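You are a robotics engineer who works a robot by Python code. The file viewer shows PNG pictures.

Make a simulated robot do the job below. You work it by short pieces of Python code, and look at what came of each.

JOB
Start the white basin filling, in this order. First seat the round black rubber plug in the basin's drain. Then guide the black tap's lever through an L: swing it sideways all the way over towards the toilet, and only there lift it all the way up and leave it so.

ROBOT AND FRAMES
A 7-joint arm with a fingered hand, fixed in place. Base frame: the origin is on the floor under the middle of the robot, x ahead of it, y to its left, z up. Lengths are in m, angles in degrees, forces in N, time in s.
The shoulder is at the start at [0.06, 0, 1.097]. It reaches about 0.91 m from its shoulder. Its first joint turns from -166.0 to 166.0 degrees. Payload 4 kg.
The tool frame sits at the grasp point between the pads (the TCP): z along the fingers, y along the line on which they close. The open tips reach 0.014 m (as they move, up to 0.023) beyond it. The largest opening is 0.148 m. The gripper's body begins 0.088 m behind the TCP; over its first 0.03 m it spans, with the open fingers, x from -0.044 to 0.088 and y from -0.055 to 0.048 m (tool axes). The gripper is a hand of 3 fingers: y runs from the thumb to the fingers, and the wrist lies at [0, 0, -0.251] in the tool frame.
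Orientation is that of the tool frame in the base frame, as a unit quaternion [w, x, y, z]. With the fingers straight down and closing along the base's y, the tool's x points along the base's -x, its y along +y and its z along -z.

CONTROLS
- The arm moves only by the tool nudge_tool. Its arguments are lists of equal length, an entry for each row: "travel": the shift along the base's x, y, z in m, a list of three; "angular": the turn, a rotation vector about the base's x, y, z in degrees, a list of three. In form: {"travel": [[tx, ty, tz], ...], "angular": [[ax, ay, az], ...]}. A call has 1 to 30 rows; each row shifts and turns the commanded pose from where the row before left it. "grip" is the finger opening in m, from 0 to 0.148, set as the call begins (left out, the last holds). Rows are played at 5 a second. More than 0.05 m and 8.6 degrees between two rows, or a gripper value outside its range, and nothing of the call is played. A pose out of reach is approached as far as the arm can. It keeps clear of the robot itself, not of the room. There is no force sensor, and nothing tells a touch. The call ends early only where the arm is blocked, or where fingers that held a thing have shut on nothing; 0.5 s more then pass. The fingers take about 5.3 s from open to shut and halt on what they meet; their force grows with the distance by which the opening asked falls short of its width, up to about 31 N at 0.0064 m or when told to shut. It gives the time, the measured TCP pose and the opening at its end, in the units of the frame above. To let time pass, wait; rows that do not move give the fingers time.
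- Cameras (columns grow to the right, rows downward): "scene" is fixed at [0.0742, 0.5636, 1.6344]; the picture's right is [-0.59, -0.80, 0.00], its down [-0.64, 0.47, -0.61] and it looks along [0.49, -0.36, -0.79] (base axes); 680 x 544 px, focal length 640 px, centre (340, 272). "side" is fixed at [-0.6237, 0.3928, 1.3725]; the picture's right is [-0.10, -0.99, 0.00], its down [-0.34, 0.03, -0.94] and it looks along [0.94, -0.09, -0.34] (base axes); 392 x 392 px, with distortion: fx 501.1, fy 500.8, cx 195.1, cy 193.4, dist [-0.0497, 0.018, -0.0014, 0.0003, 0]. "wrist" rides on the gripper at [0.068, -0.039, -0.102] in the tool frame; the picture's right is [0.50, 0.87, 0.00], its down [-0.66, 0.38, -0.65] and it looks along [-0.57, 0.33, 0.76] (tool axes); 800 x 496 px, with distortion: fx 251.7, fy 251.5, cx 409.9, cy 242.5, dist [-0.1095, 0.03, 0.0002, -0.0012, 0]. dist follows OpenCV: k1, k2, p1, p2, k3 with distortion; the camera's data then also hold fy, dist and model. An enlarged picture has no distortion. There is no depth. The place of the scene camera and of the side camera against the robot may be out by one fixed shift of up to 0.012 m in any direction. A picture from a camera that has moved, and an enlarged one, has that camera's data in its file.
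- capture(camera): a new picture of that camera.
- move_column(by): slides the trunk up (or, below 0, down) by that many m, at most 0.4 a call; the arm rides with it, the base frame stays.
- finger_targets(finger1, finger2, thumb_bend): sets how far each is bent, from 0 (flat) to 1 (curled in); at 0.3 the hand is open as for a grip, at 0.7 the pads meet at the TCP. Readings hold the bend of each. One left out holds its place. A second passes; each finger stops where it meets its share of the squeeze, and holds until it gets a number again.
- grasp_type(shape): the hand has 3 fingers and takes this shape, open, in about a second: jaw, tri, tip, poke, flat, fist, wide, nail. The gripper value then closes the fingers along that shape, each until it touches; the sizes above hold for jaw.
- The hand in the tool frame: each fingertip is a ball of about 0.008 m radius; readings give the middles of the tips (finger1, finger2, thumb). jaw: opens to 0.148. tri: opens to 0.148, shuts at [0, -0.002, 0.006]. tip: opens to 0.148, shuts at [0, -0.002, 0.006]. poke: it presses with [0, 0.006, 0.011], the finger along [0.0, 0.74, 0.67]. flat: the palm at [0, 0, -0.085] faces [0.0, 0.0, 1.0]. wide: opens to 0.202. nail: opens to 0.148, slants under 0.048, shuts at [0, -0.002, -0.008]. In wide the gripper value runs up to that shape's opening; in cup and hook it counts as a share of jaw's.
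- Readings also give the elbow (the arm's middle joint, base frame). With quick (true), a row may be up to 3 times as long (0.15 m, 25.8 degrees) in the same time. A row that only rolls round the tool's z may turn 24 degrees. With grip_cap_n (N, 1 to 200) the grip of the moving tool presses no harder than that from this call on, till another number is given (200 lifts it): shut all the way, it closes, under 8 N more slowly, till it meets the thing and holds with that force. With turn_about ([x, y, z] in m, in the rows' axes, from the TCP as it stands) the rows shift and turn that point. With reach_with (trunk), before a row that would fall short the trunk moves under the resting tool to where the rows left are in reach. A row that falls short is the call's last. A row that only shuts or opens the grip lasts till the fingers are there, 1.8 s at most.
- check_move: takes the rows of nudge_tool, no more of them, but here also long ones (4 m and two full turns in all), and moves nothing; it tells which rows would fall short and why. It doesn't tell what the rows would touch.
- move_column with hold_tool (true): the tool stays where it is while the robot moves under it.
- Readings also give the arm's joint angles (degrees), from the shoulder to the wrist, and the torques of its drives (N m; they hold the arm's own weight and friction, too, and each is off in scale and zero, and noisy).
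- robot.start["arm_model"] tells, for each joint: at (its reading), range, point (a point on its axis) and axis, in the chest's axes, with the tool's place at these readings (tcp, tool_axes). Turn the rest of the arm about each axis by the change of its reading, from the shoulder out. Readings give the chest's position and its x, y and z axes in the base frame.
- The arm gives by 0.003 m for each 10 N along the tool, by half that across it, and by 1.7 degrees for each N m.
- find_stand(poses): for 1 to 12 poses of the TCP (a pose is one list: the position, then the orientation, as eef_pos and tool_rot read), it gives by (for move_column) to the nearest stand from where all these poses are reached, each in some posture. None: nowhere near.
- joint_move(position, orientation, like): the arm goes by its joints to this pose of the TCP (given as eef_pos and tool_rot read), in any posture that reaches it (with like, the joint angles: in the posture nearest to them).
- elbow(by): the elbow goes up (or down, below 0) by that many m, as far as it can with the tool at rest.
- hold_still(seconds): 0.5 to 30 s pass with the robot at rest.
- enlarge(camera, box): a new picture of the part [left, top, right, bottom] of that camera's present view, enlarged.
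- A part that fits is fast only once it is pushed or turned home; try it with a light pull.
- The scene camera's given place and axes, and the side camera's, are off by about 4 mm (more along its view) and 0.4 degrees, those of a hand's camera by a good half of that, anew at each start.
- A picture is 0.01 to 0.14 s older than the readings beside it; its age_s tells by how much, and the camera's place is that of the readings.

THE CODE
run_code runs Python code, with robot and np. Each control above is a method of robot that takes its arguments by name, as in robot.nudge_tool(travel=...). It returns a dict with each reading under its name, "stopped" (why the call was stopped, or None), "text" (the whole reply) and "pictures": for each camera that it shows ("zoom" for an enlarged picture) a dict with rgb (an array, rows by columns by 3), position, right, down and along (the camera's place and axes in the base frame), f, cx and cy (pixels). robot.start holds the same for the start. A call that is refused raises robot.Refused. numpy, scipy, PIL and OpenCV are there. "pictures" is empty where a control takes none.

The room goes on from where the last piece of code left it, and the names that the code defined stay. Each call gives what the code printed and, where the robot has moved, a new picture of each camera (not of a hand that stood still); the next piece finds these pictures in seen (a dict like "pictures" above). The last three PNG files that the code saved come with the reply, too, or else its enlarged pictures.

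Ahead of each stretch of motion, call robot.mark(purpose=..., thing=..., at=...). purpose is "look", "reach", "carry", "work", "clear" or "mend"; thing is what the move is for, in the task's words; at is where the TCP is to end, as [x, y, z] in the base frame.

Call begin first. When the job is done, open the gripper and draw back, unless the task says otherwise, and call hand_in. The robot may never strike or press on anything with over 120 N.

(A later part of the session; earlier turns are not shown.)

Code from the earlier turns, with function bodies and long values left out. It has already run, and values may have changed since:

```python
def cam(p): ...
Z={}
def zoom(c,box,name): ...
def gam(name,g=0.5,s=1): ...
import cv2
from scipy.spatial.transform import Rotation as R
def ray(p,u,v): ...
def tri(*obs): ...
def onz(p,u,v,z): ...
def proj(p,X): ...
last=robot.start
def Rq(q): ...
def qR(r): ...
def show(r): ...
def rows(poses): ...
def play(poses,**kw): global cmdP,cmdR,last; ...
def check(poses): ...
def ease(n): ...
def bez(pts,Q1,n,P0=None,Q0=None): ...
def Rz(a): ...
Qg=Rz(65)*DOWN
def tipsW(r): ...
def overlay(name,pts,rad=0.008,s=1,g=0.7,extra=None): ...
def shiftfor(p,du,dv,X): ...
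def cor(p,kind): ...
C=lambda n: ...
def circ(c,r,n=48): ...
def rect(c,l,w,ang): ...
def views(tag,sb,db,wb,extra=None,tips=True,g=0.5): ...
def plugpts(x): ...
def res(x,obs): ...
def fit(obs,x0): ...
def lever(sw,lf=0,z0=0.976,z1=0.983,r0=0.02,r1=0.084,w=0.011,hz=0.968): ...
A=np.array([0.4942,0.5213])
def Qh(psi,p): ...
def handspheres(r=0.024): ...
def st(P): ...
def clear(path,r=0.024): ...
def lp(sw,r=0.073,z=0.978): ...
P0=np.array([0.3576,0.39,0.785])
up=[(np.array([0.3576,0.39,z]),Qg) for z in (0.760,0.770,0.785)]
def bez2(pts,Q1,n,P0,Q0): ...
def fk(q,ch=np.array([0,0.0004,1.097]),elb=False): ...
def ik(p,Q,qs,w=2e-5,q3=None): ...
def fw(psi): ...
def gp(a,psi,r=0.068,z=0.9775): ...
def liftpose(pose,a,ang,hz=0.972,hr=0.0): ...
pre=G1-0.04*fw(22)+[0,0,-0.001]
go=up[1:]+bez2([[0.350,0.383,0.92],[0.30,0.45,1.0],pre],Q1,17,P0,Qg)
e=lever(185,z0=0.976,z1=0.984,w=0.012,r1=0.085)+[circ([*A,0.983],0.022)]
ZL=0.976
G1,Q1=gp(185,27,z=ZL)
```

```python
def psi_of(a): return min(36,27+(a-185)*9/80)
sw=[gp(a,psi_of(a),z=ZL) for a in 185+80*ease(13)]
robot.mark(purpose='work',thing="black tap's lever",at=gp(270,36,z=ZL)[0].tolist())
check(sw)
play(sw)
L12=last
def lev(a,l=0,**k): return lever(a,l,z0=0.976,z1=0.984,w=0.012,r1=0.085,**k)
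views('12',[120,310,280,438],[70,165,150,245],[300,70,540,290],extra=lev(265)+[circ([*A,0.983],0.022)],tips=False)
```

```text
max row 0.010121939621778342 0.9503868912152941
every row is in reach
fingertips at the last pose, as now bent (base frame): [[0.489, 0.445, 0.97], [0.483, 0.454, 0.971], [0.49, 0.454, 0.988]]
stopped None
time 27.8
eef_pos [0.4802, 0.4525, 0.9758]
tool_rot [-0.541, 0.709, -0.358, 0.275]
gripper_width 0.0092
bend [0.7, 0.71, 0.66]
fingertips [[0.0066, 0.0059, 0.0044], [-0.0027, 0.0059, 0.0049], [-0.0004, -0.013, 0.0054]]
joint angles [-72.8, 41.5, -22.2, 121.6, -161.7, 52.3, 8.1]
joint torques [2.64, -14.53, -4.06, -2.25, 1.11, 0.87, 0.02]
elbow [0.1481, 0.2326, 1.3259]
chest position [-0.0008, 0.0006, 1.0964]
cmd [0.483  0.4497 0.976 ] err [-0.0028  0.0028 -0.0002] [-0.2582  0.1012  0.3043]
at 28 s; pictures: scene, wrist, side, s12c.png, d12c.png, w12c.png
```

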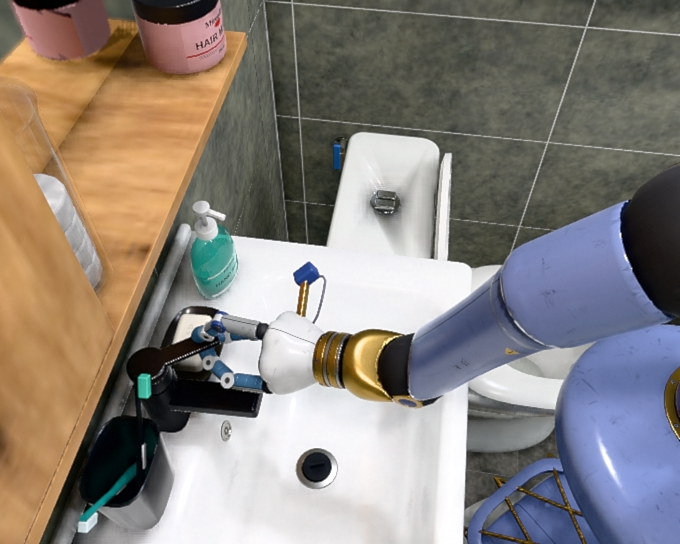

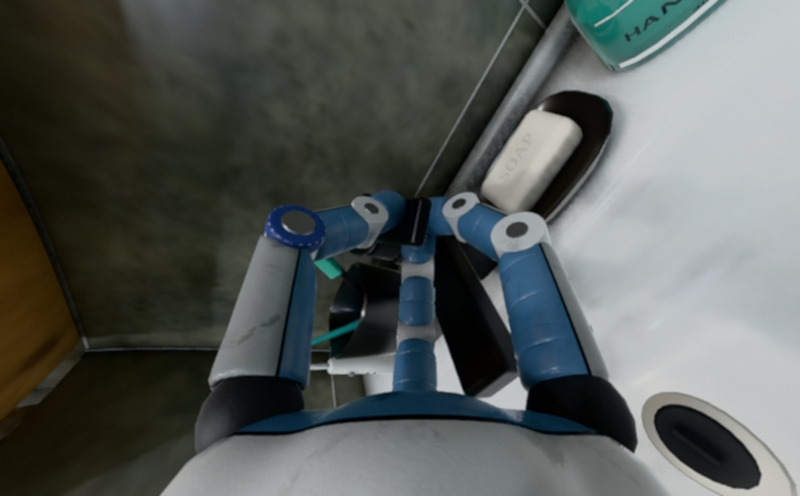

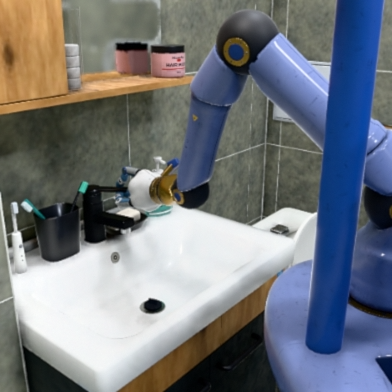

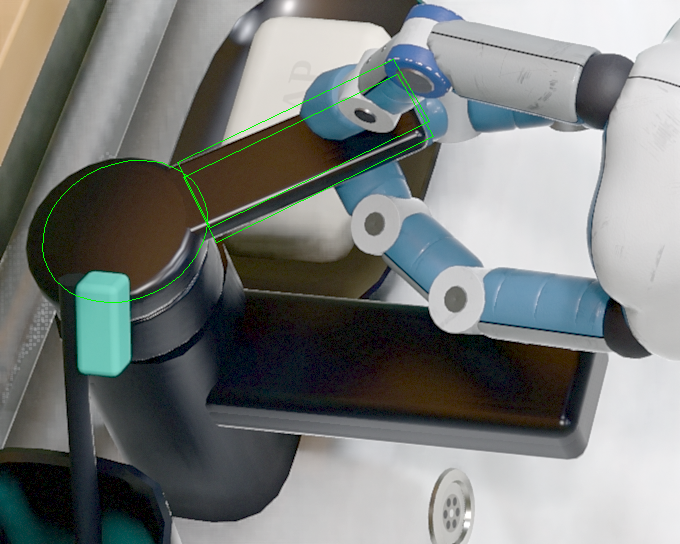

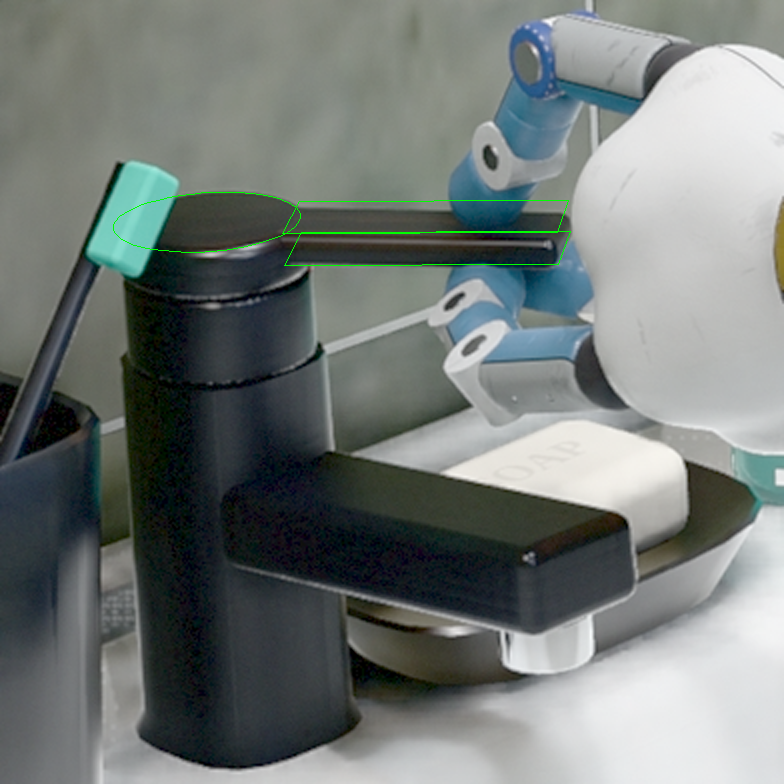

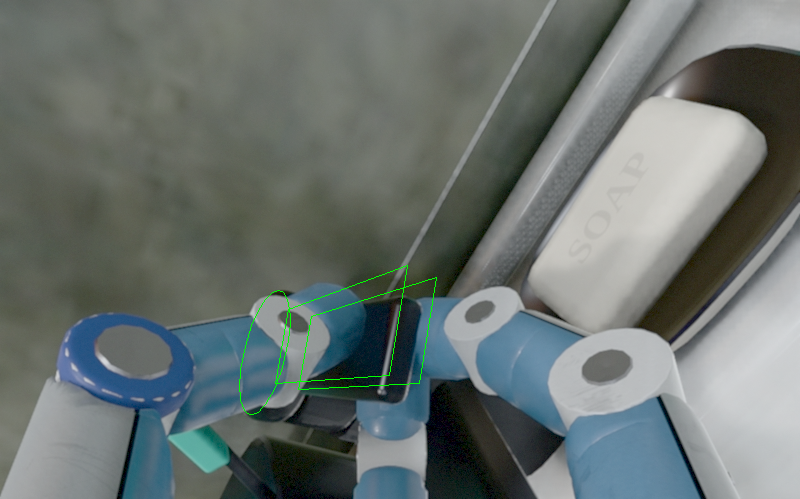

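```python
def levang(p,uv,z=0.983):
    X=onz(p,*uv,z);return X
print(levang(Z['s11c'],(315,334)),levang(Z['s12c'],(419,134)))
sw=[gp(a,35.5,r=r,z=ZL) for a,r in [(268,0.0675),(271,0.067),(274,0.0665),(276,0.0665)]]
check(sw)
play(sw)
L13=last
views('13',[120,310,280,438],[70,165,150,245],None,extra=lev(270)+[circ([*A,0.983],0.022)],tips=False)
```

```text
[0.414  0.5066 0.983 ] [0.4733 0.4419 0.983 ]
max row 0.0035561015374816164 0.500000000000003
every row is in reach
fingertips at the last pose, as now bent (base frame): [[0.502, 0.446, 0.97], [0.497, 0.455, 0.97], [0.502, 0.455, 0.988]]
stopped None
time 28.9
eef_pos [0.4918, 0.4512, 0.9766]
tool_rot [-0.543, 0.706, -0.359, 0.278]
gripper_width 0.0092
bend [0.7, 0.71, 0.66]
fingertips [[0.0066, 0.0059, 0.0044], [-0.0027, 0.0059, 0.0049], [-0.0004, -0.013, 0.0054]]
joint angles [-72.5, 42.5, -23.4, 120.1, -162.8, 51.6, 9.4]
joint torques [3.66, -16.05, -4.77, -3.5, 1.13, 1.0, 0.02]
elbow [0.1501, 0.2348, 1.3225]
chest position [-0.0009, 0.0003, 1.0964]
cmd [0.4959 0.4514 0.976 ] err [-0.0041 -0.0002  0.0006] [-0.0029 -0.2573  0.4762]
at 29 s; pictures: scene, wrist, side, s13c.png, d13c.png
```

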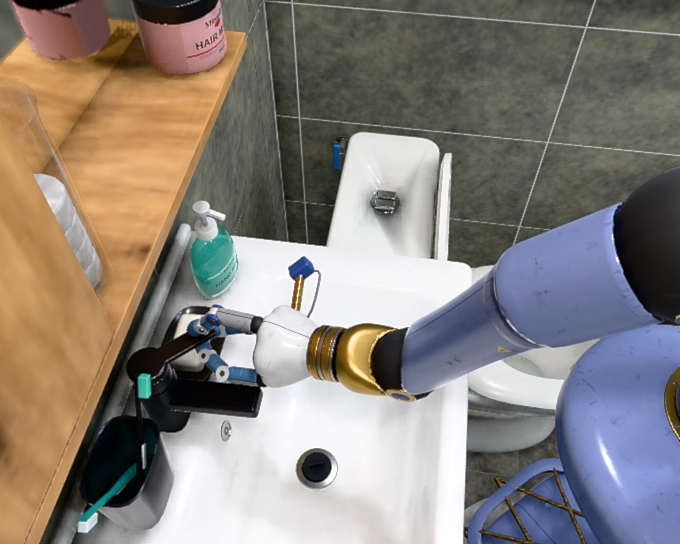

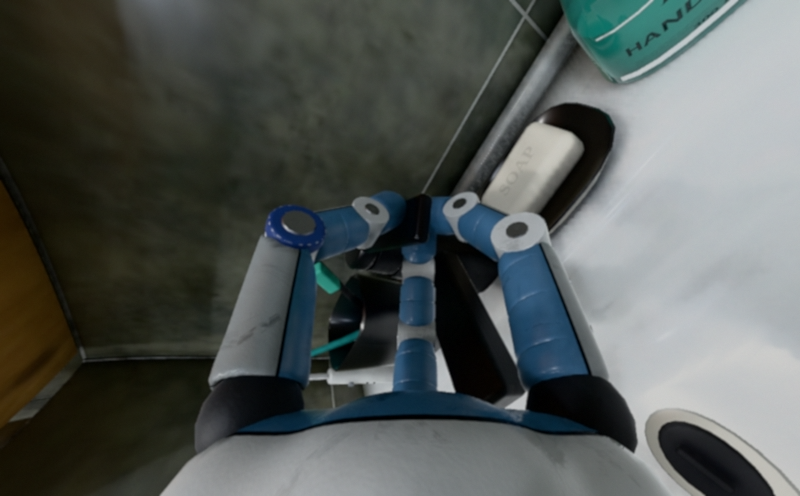

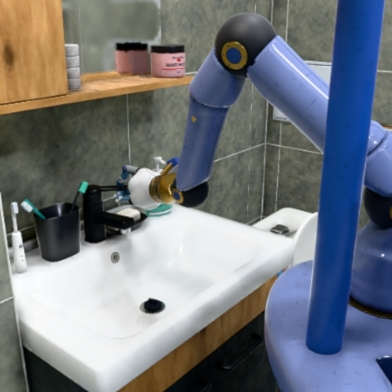

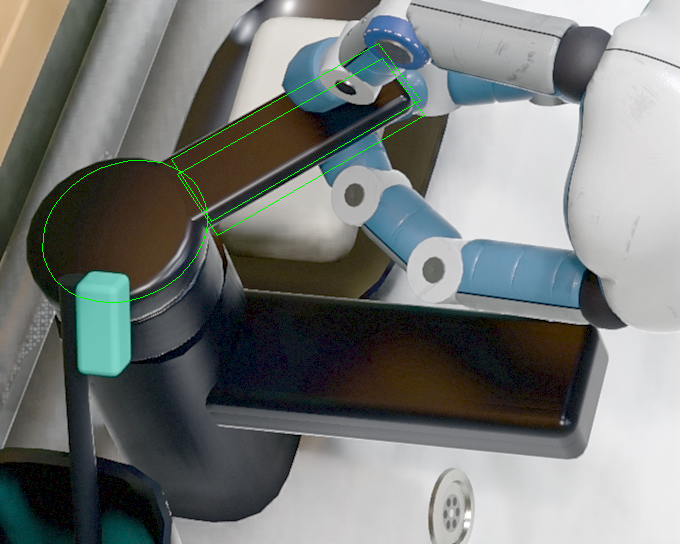

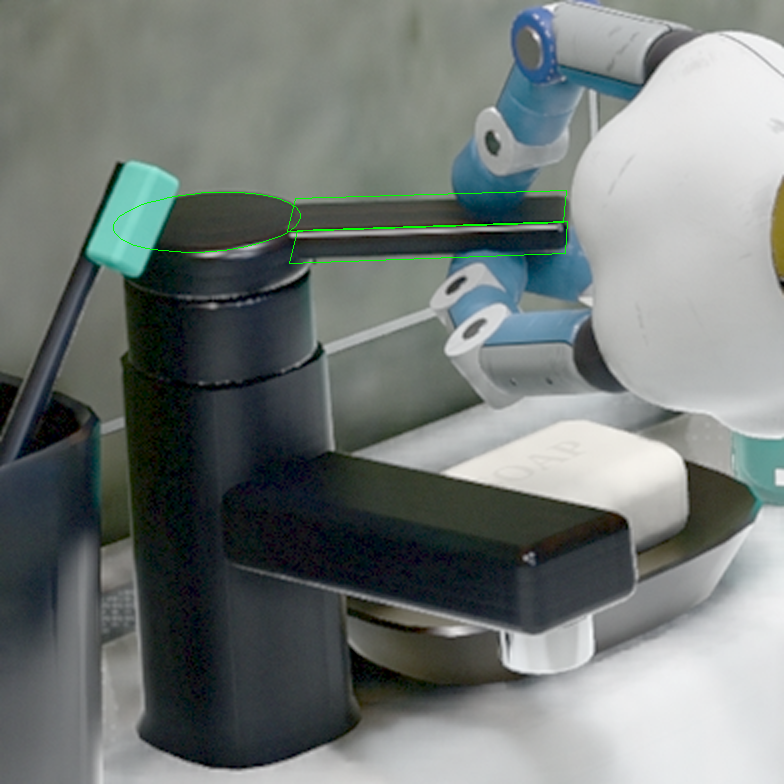

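```python
def hl(p,box):
    a=p['rgb'].astype(float).sum(2);l,t,r,b=box;s=cv2.GaussianBlur(a,(0,0),1)[t:b,l:r];v,u=np.unravel_index(s.argmax(),s.shape);return u+l,v+t
print(levang(Z['s13c'],(403,99)))
sw=[gp(a,35,r=0.0665,z=ZL) for a in (277.5,279)]
play(sw)
L14=last
views('14',[120,310,280,438],[70,165,150,245],None,extra=lev(270)+[circ([*A,0.983],0.022)],tips=False)
```

```text
[0.486  0.4397 0.983 ]
stopped None
time 29.6
eef_pos [0.4923, 0.4516, 0.9772]
tool_rot [-0.543, 0.704, -0.361, 0.281]
gripper_width 0.0095
bend [0.7, 0.71, 0.66]
fingertips [[0.0066, 0.0059, 0.0044], [-0.0027, 0.0059, 0.0049], [0.0001, -0.0118, 0.0043]]
joint angles [-72.7, 42.8, -23.4, 119.7, -161.7, 51.4, 9.0]
joint torques [4.78, -16.45, -6.35, -5.52, 1.27, 1.07, -0.09]
elbow [0.1472, 0.2354, 1.3186]
chest position [-0.0014, 0.0002, 1.0964]
cmd [0.4993 0.4519 0.976 ] err [-0.007  -0.0003  0.0012] [ 0.0582 -0.4398  0.5451]
at 30 s; pictures: scene, wrist, side, s14c.png, d14c.png
```

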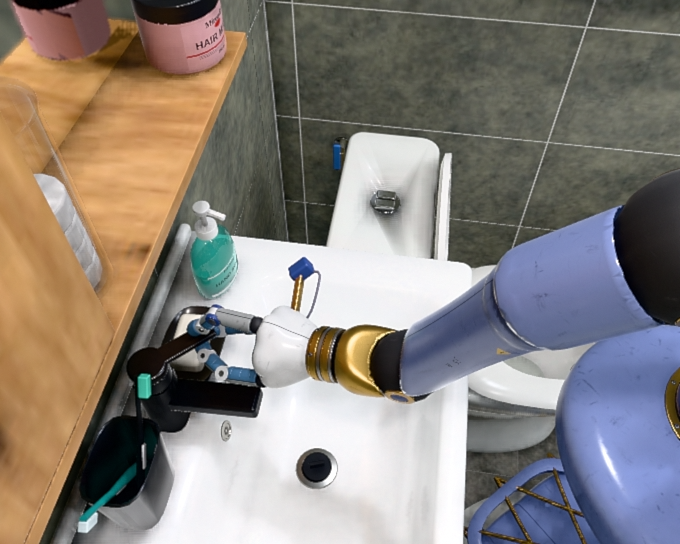

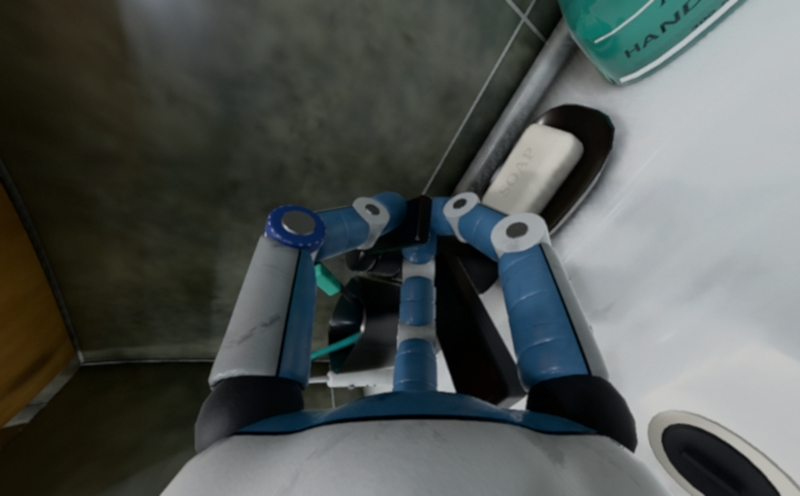

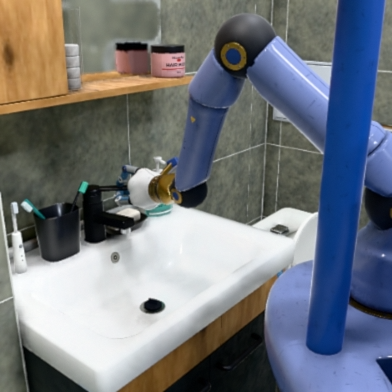

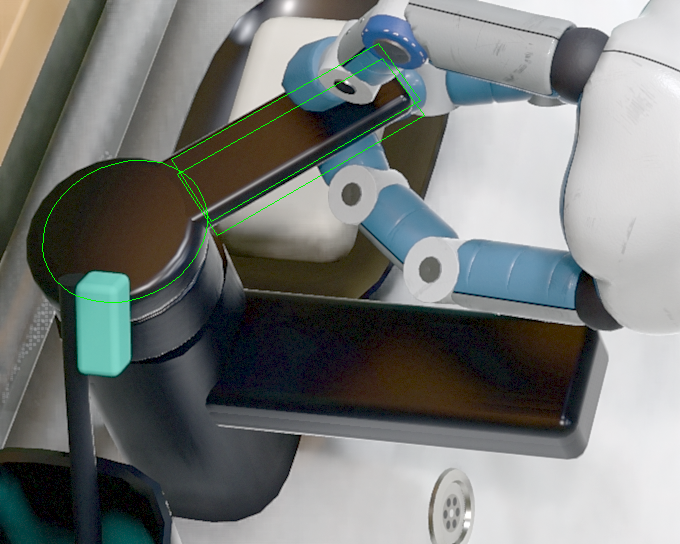

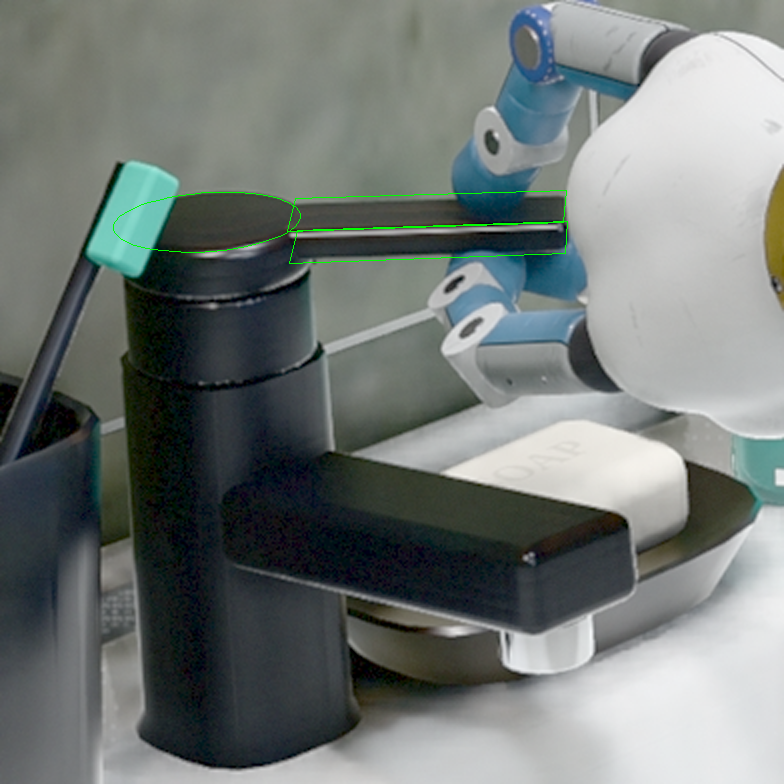

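```python
base=gp(275,35,r=0.0665,z=ZL)
lf=[liftpose(gp(a,35,r=0.0665,z=ZL),270,k) for a,k in [(277,2),(275.5,5),(275,9),(275,13),(275,17),(275,20)]]
robot.mark(purpose='work',thing="black tap's lever",at=liftpose(base,270,27)[0].tolist())
check(lf)
play(lf)
L15=last
views('15',[110,300,270,428],[70,150,155,235],None,extra=lev(271,18,hz=0.972),tips=False)
```

```text
max row 0.00492162350857652 4.000000000000007
every row is in reach
fingertips at the last pose, as now bent (base frame): [[0.5, 0.45, 0.995], [0.495, 0.458, 0.992], [0.501, 0.464, 1.008]]
stopped None
time 31.2
eef_pos [0.4926, 0.4552, 0.9989]
tool_rot [-0.41, 0.787, -0.311, 0.341]
gripper_width 0.0094
bend [0.7, 0.71, 0.66]
fingertips [[0.0066, 0.0066, 0.0034], [-0.0027, 0.0059, 0.0049], [0.0002, -0.0115, 0.0046]]
joint angles [-84.0, 38.0, -34.7, 114.4, -148.7, 26.3, -15.9]
joint torques [0.72, -14.41, -4.42, -5.51, 0.08, 1.24, -0.16]
elbow [0.1073, 0.2278, 1.3421]
chest position [-0.0005, 0.0004, 1.0964]
cmd [0.4947 0.4569 0.9997] err [-0.0021 -0.0017 -0.0008] [-0.029  -0.1024  0.0836]
at 31 s; pictures: scene, wrist, side, s15c.png, d15c.png
```

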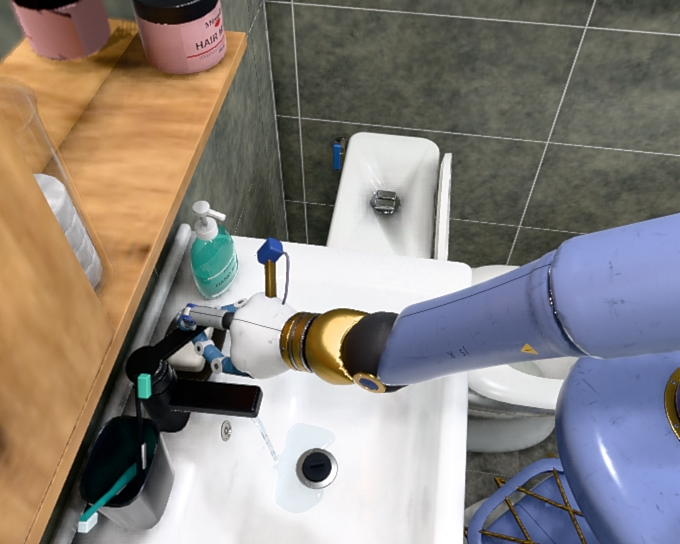

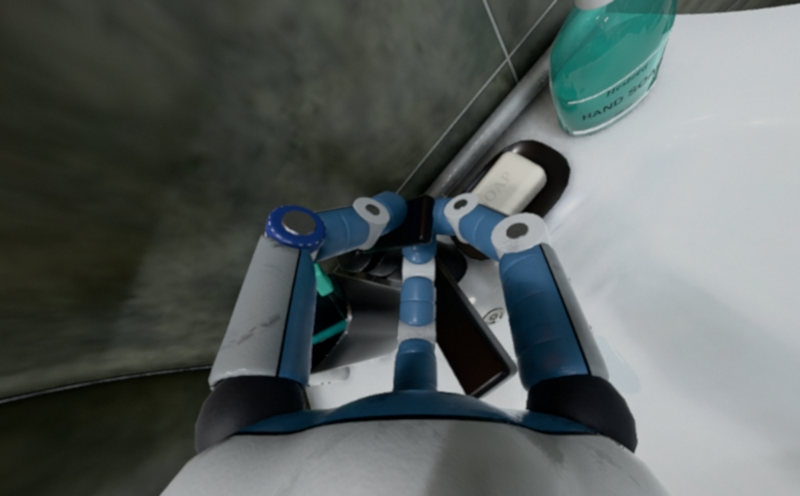

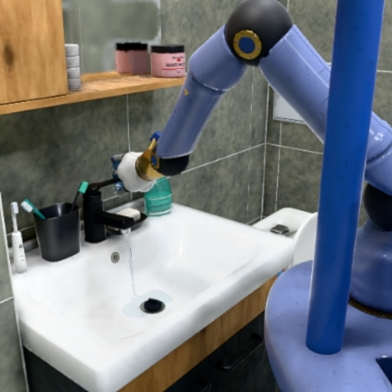

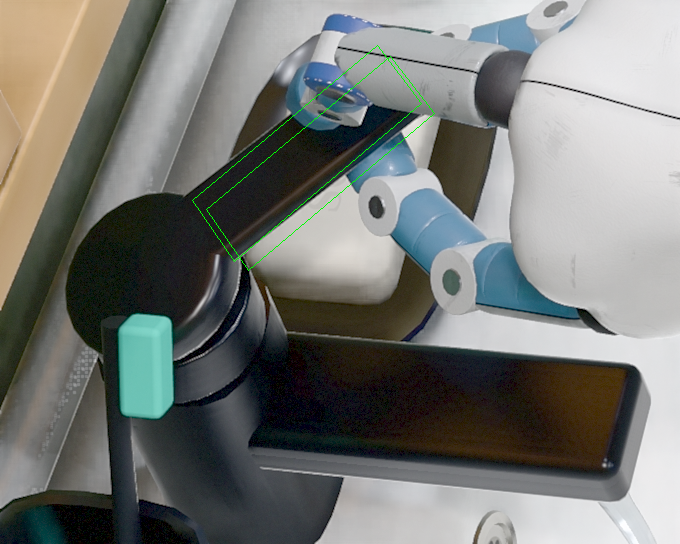

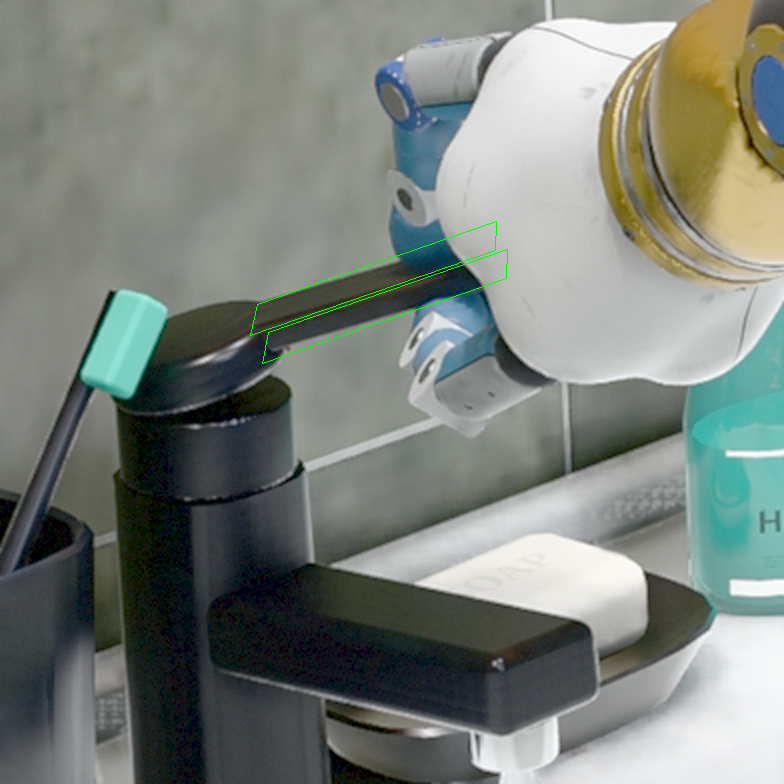

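```python
def LP(k,ko=None):
    b=gp(275.5,35,r=0.0665,z=ZL)
    return (liftpose(b,270,k,hr=-0.02)[0],liftpose(b,270,k if ko is None else ko)[1])
lf=[LP(18,21),LP(21,22.5),LP(24,24),LP(26.5,25.5)]
clear(lf,0.01);check(lf)
play(lf)
L16=last
def lev2(l,a=271):
    return [np.array([liftpose((P,R.identity()),a,l,hr=-0.02)[0] for P in c]) for c in lev(a)]
views('16',[110,290,270,418],[70,150,155,235],None,extra=lev2(25),tips=False)
```

```text
{'spout': np.float64(0.038), 'cup': np.float64(0.065), 'shelf': np.float64(0.059), 'soap': np.float64(0.103), 'brush': np.float64(0.041), 'rim': np.float64(0.229)}
max row 0.004712427423899065 1.500000000000012
every row is in reach
fingertips at the last pose, as now bent (base frame): [[0.501, 0.454, 1.011], [0.496, 0.463, 1.008], [0.501, 0.47, 1.024]]
stopped None
time 32.7
eef_pos [0.4933, 0.463, 1.0152]
tool_rot [-0.37, 0.806, -0.295, 0.355]
gripper_width 0.0092
bend [0.7, 0.71, 0.66]
fingertips [[0.0066, 0.0066, 0.0034], [-0.0031, 0.0067, 0.0051], [0.0002, -0.0115, 0.0046]]
joint angles [-91.1, 39.1, -43.3, 110.7, -141.1, 16.4, -24.8]
joint torques [1.18, -16.32, -6.52, -6.22, 0.13, 2.37, -0.02]
elbow [0.0786, 0.2341, 1.3437]
chest position [-0.0007, 0.0007, 1.097]
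cmd [0.4952 0.4626 1.0157] err [-0.0019  0.0004 -0.0005] [-0.1552  0.0549 -0.0148]
at 33 s; pictures: scene, wrist, side, s16c.png, d16c.png
```

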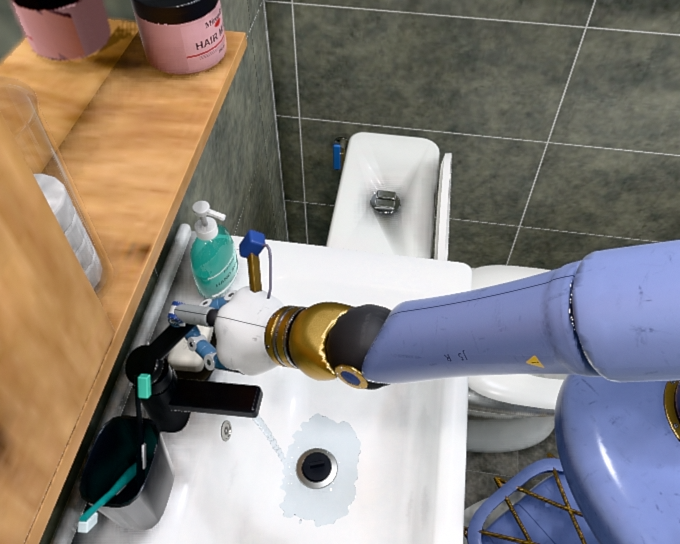

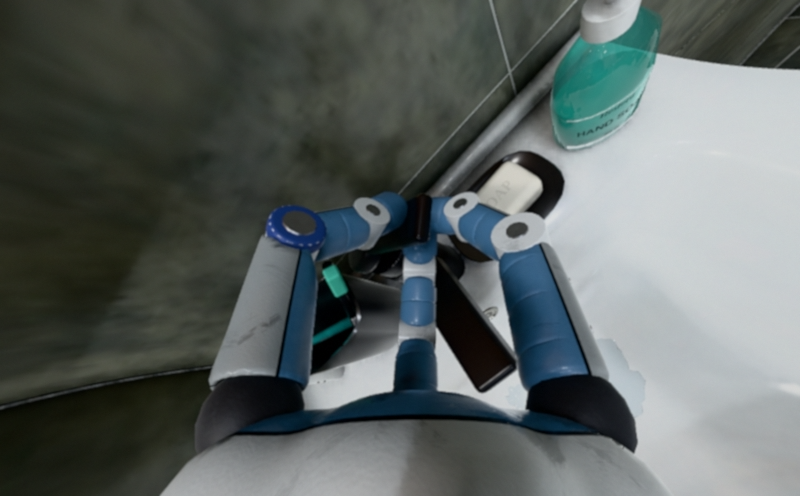

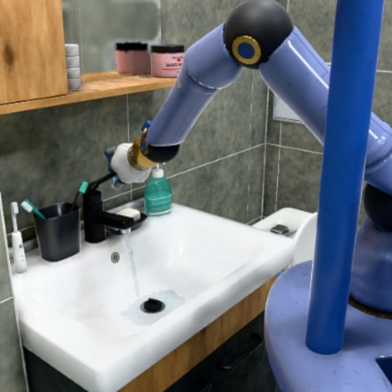

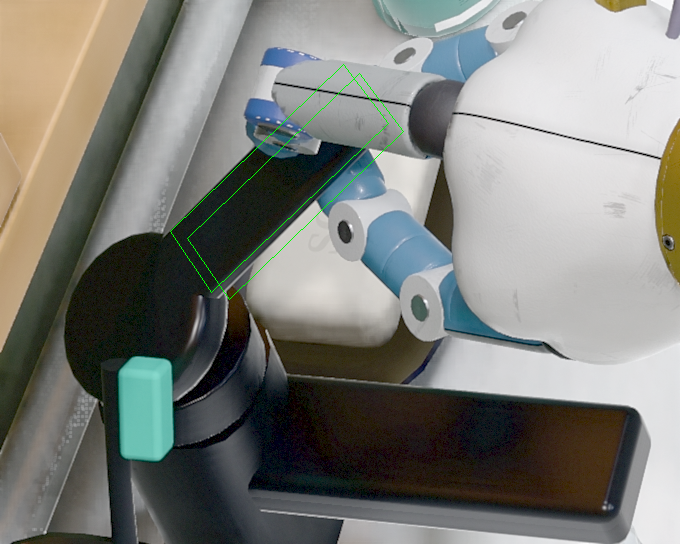

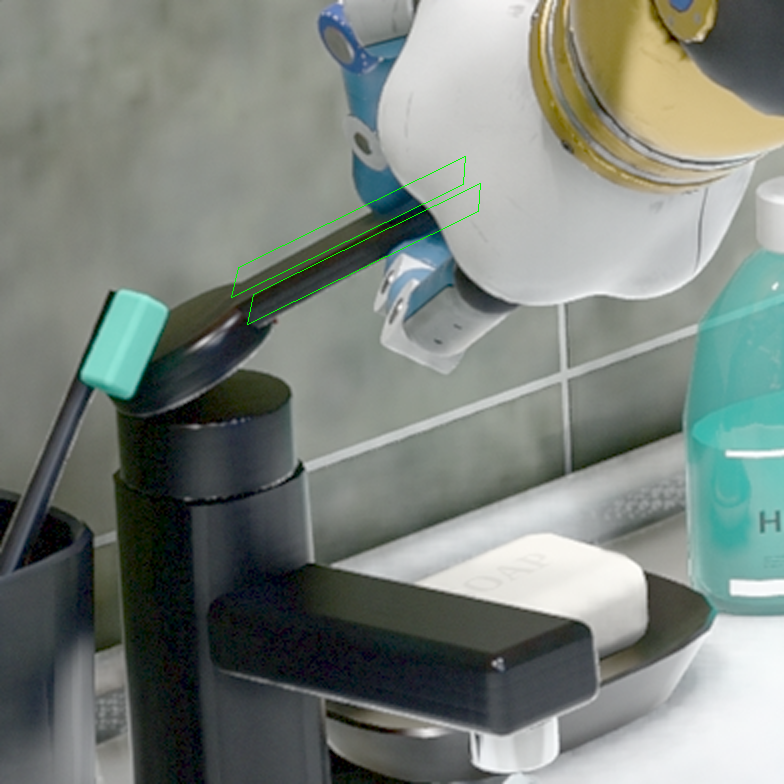

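```python
play([LP(28,26),LP(29.3,26.5)])
L17=last
views('17',[110,290,270,418],[70,150,155,235],None,extra=lev2(25),tips=False)
```

```text
stopped None
time 33.4
eef_pos [0.4927, 0.4644, 1.0171]
tool_rot [-0.363, 0.81, -0.291, 0.356]
gripper_width 0.0089
bend [0.7, 0.71, 0.67]
fingertips [[0.0074, 0.0078, 0.0058], [-0.0029, 0.0079, 0.0051], [0.0004, -0.011, 0.0035]]
joint angles [-92.0, 39.3, -44.6, 110.1, -140.4, 14.7, -26.0]
joint torques [0.83, -19.0, -7.98, -10.15, 0.03, 4.0, 0.0]
elbow [0.0789, 0.2356, 1.3423]
chest position [-0.0003, 0.0007, 1.0969]
cmd [0.4952 0.4648 1.0195] err [-0.0025 -0.0004 -0.0024] [-0.1686  0.1934  0.1608]
at 34 s; pictures: scene, wrist, side, s17c.png, d17c.png
```

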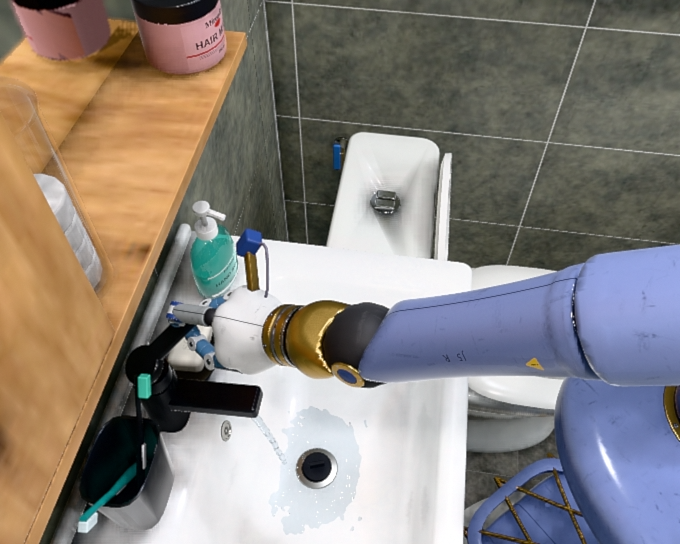

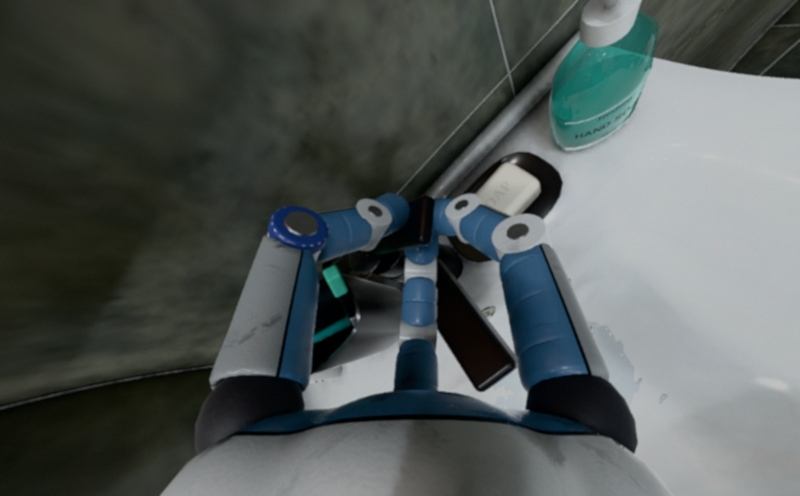

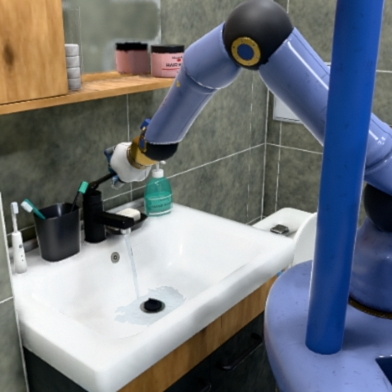

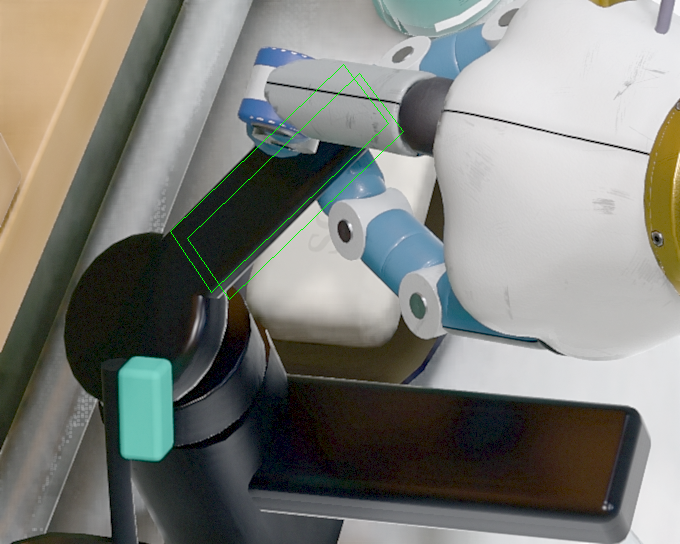

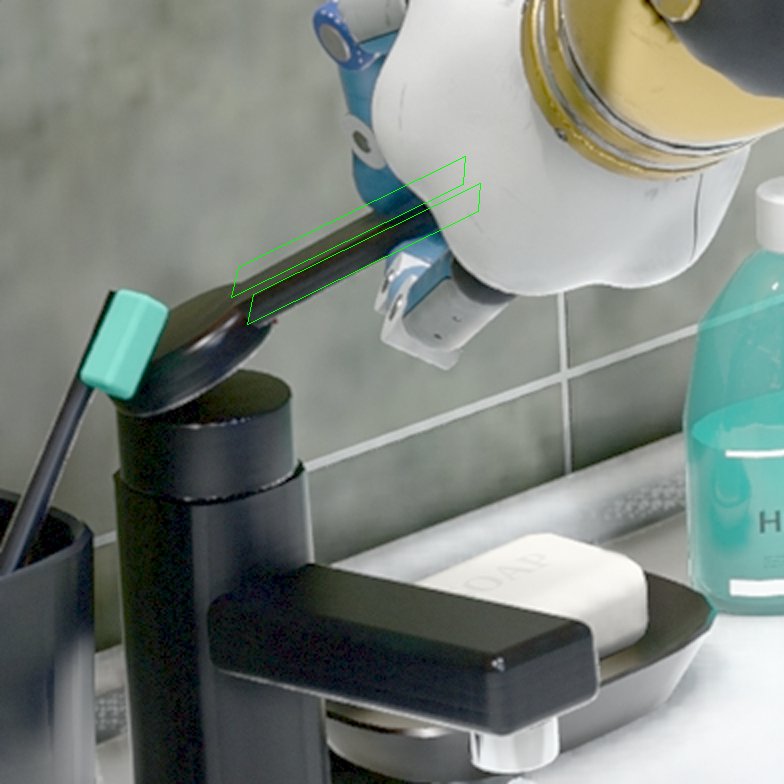

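```python
Pr,Qr=LP(26,26);Pr=Pr+[-0.001,0,0]
rl=R.from_rotvec(np.cross(fw(270),[0,0,1])*np.radians(25));dv=rl.apply(-fw(55))
end=Pr+dv*0.15
ret=[LP(27,26),(Pr,Qr),(Pr,Qr),(Pr,Qr)]+bez([end],Qr,12,P0=Pr,Q0=Qr)
print(dv,end);clear(ret[:8],0.035);clear(ret[8:],0.06);check(ret)
```

```text
[-0.5736 -0.7424  0.3462] [0.4082 0.3509 1.0669]
{'spout': np.float64(0.032), 'cup': np.float64(0.053), 'shelf': np.float64(0.058), 'soap': np.float64(0.09), 'brush': np.float64(0.031), 'rim': np.float64(0.238)}
{'spout': np.float64(0.035), 'cup': np.float64(0.084), 'shelf': np.float64(0.069), 'soap': np.float64(0.091), 'brush': np.float64(0.076), 'rim': np.float64(0.2)}
max row 0.017057291666666672 0.5000000000000092
every row is in reach
fingertips at the last pose, as now bent (base frame): [[0.414, 0.342, 1.061], [0.409, 0.35, 1.058], [0.414, 0.358, 1.074]]
at 34 s; pictures: scene, wrist, side
```

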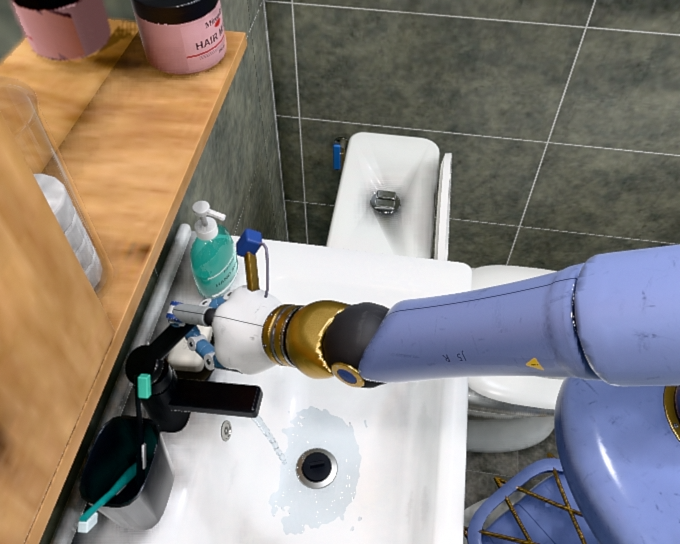

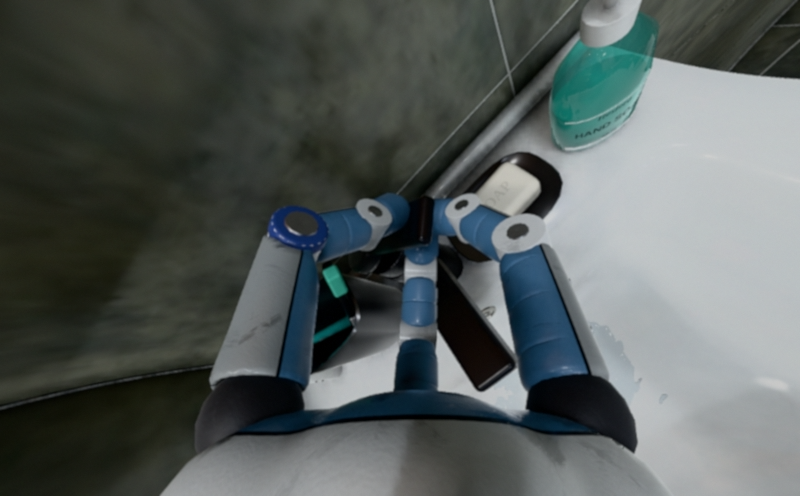

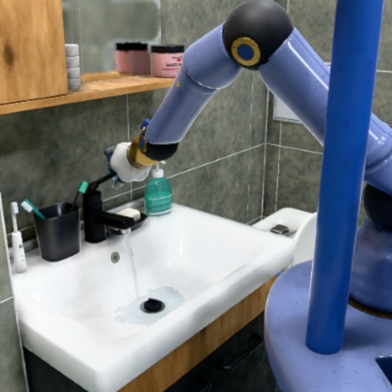

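```python
robot.mark(purpose='clear',thing="black tap's lever",at=end.tolist())
play(ret,grip=0.095)
views('18',[110,290,270,418],[70,150,155,235],None,extra=lev2(25),tips=False)
zoom('scene',[285,443,349,494],'s_final')
```

```text
stopped None
time 37.1
eef_pos [0.4083, 0.3504, 1.0674]
tool_rot [-0.367, 0.808, -0.291, 0.357]
gripper_width 0.0954
bend [0.45, 0.44, 0.45]
fingertips [[0.0474, 0.0267, 0.0056], [-0.0467, 0.0279, 0.0064], [0.0003, -0.0563, 0.0058]]
joint angles [-121.0, 14.8, -66.5, 137.3, -132.0, 24.4, -42.7]
joint torques [0.24, -5.96, -1.53, -4.75, -0.11, 0.94, -0.04]
elbow [0.0346, 0.1039, 1.4168]
chest position [-0.0004, 0.0003, 1.0972]
cmd [0.4082 0.3509 1.0669] err [ 0.0001 -0.0005  0.0005] [-0.2478 -0.1162  0.2154]
s_final (544, 680, 3) {'position': array([0.0742, 0.5636, 1.6344]), 'right': array([-0.5934, -0.8049,  0.    ]), 'down': array([-0.6358,  0.4688, -0.6132]), 'along': array([ 0.4936, -0.3639, -0.7899]), 'f': 6796.7, 'cx': 584.4, 'cy': -1815.8, 'age_s': 0.071}
at 37 s; pictures: scene, wrist, side, s18c.png, d18c.png, s_final.png
```

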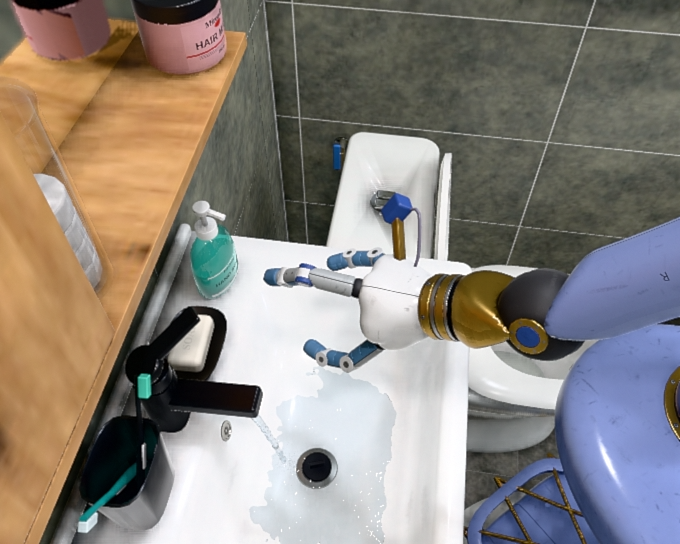

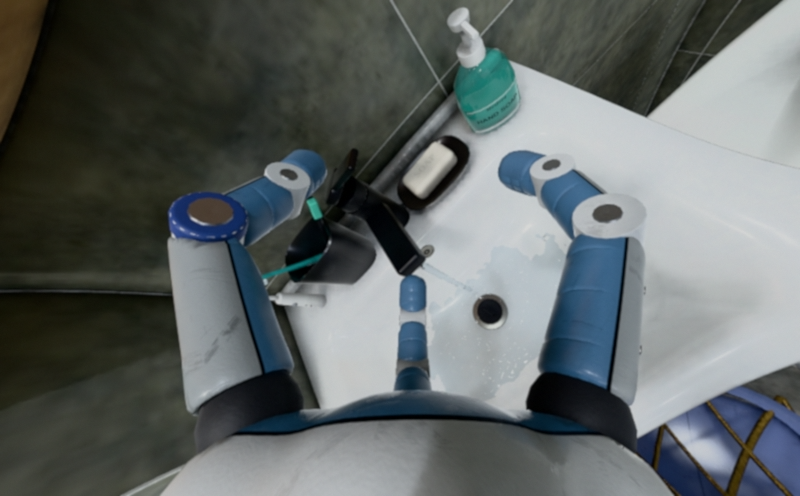

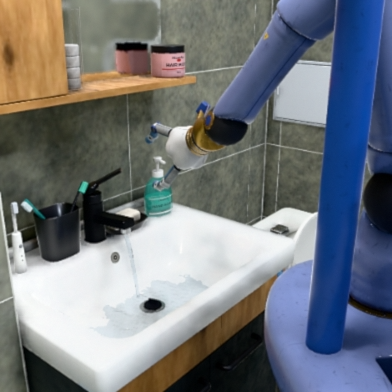

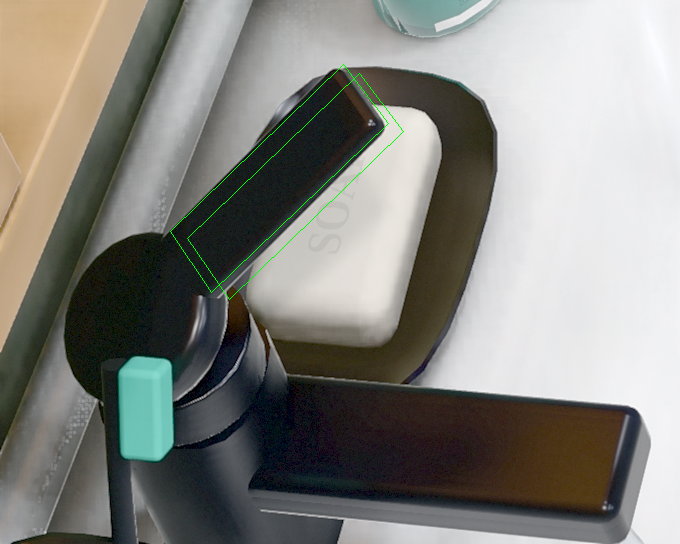

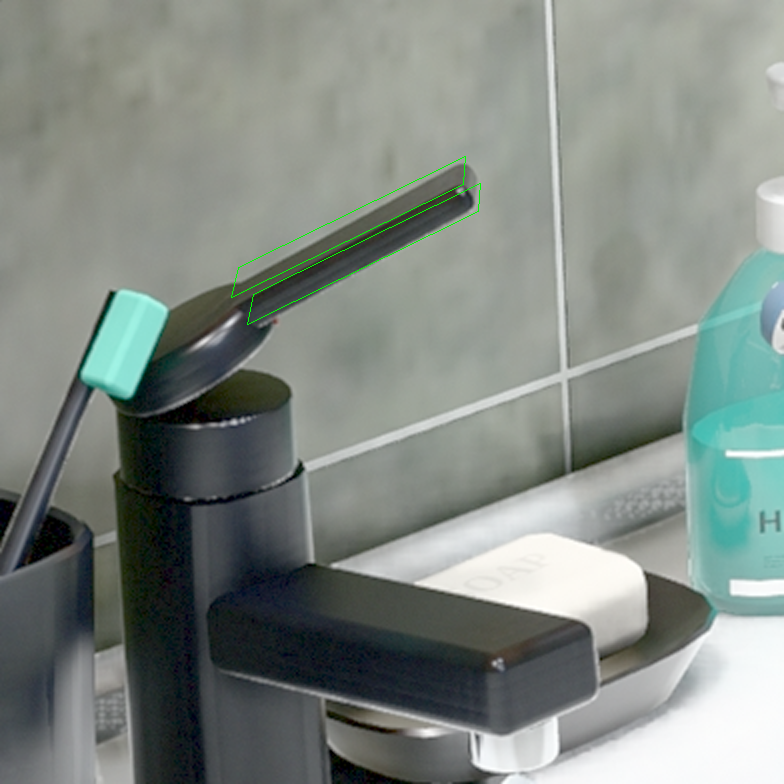

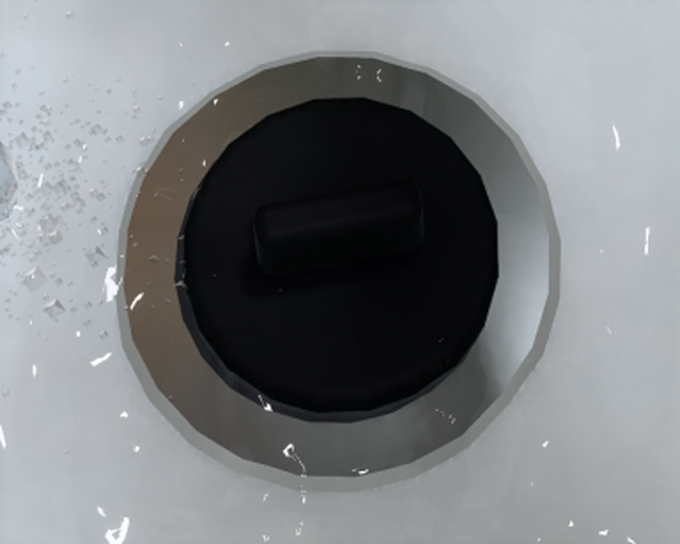

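Request:
hand_in()

```text
Handed in.
```

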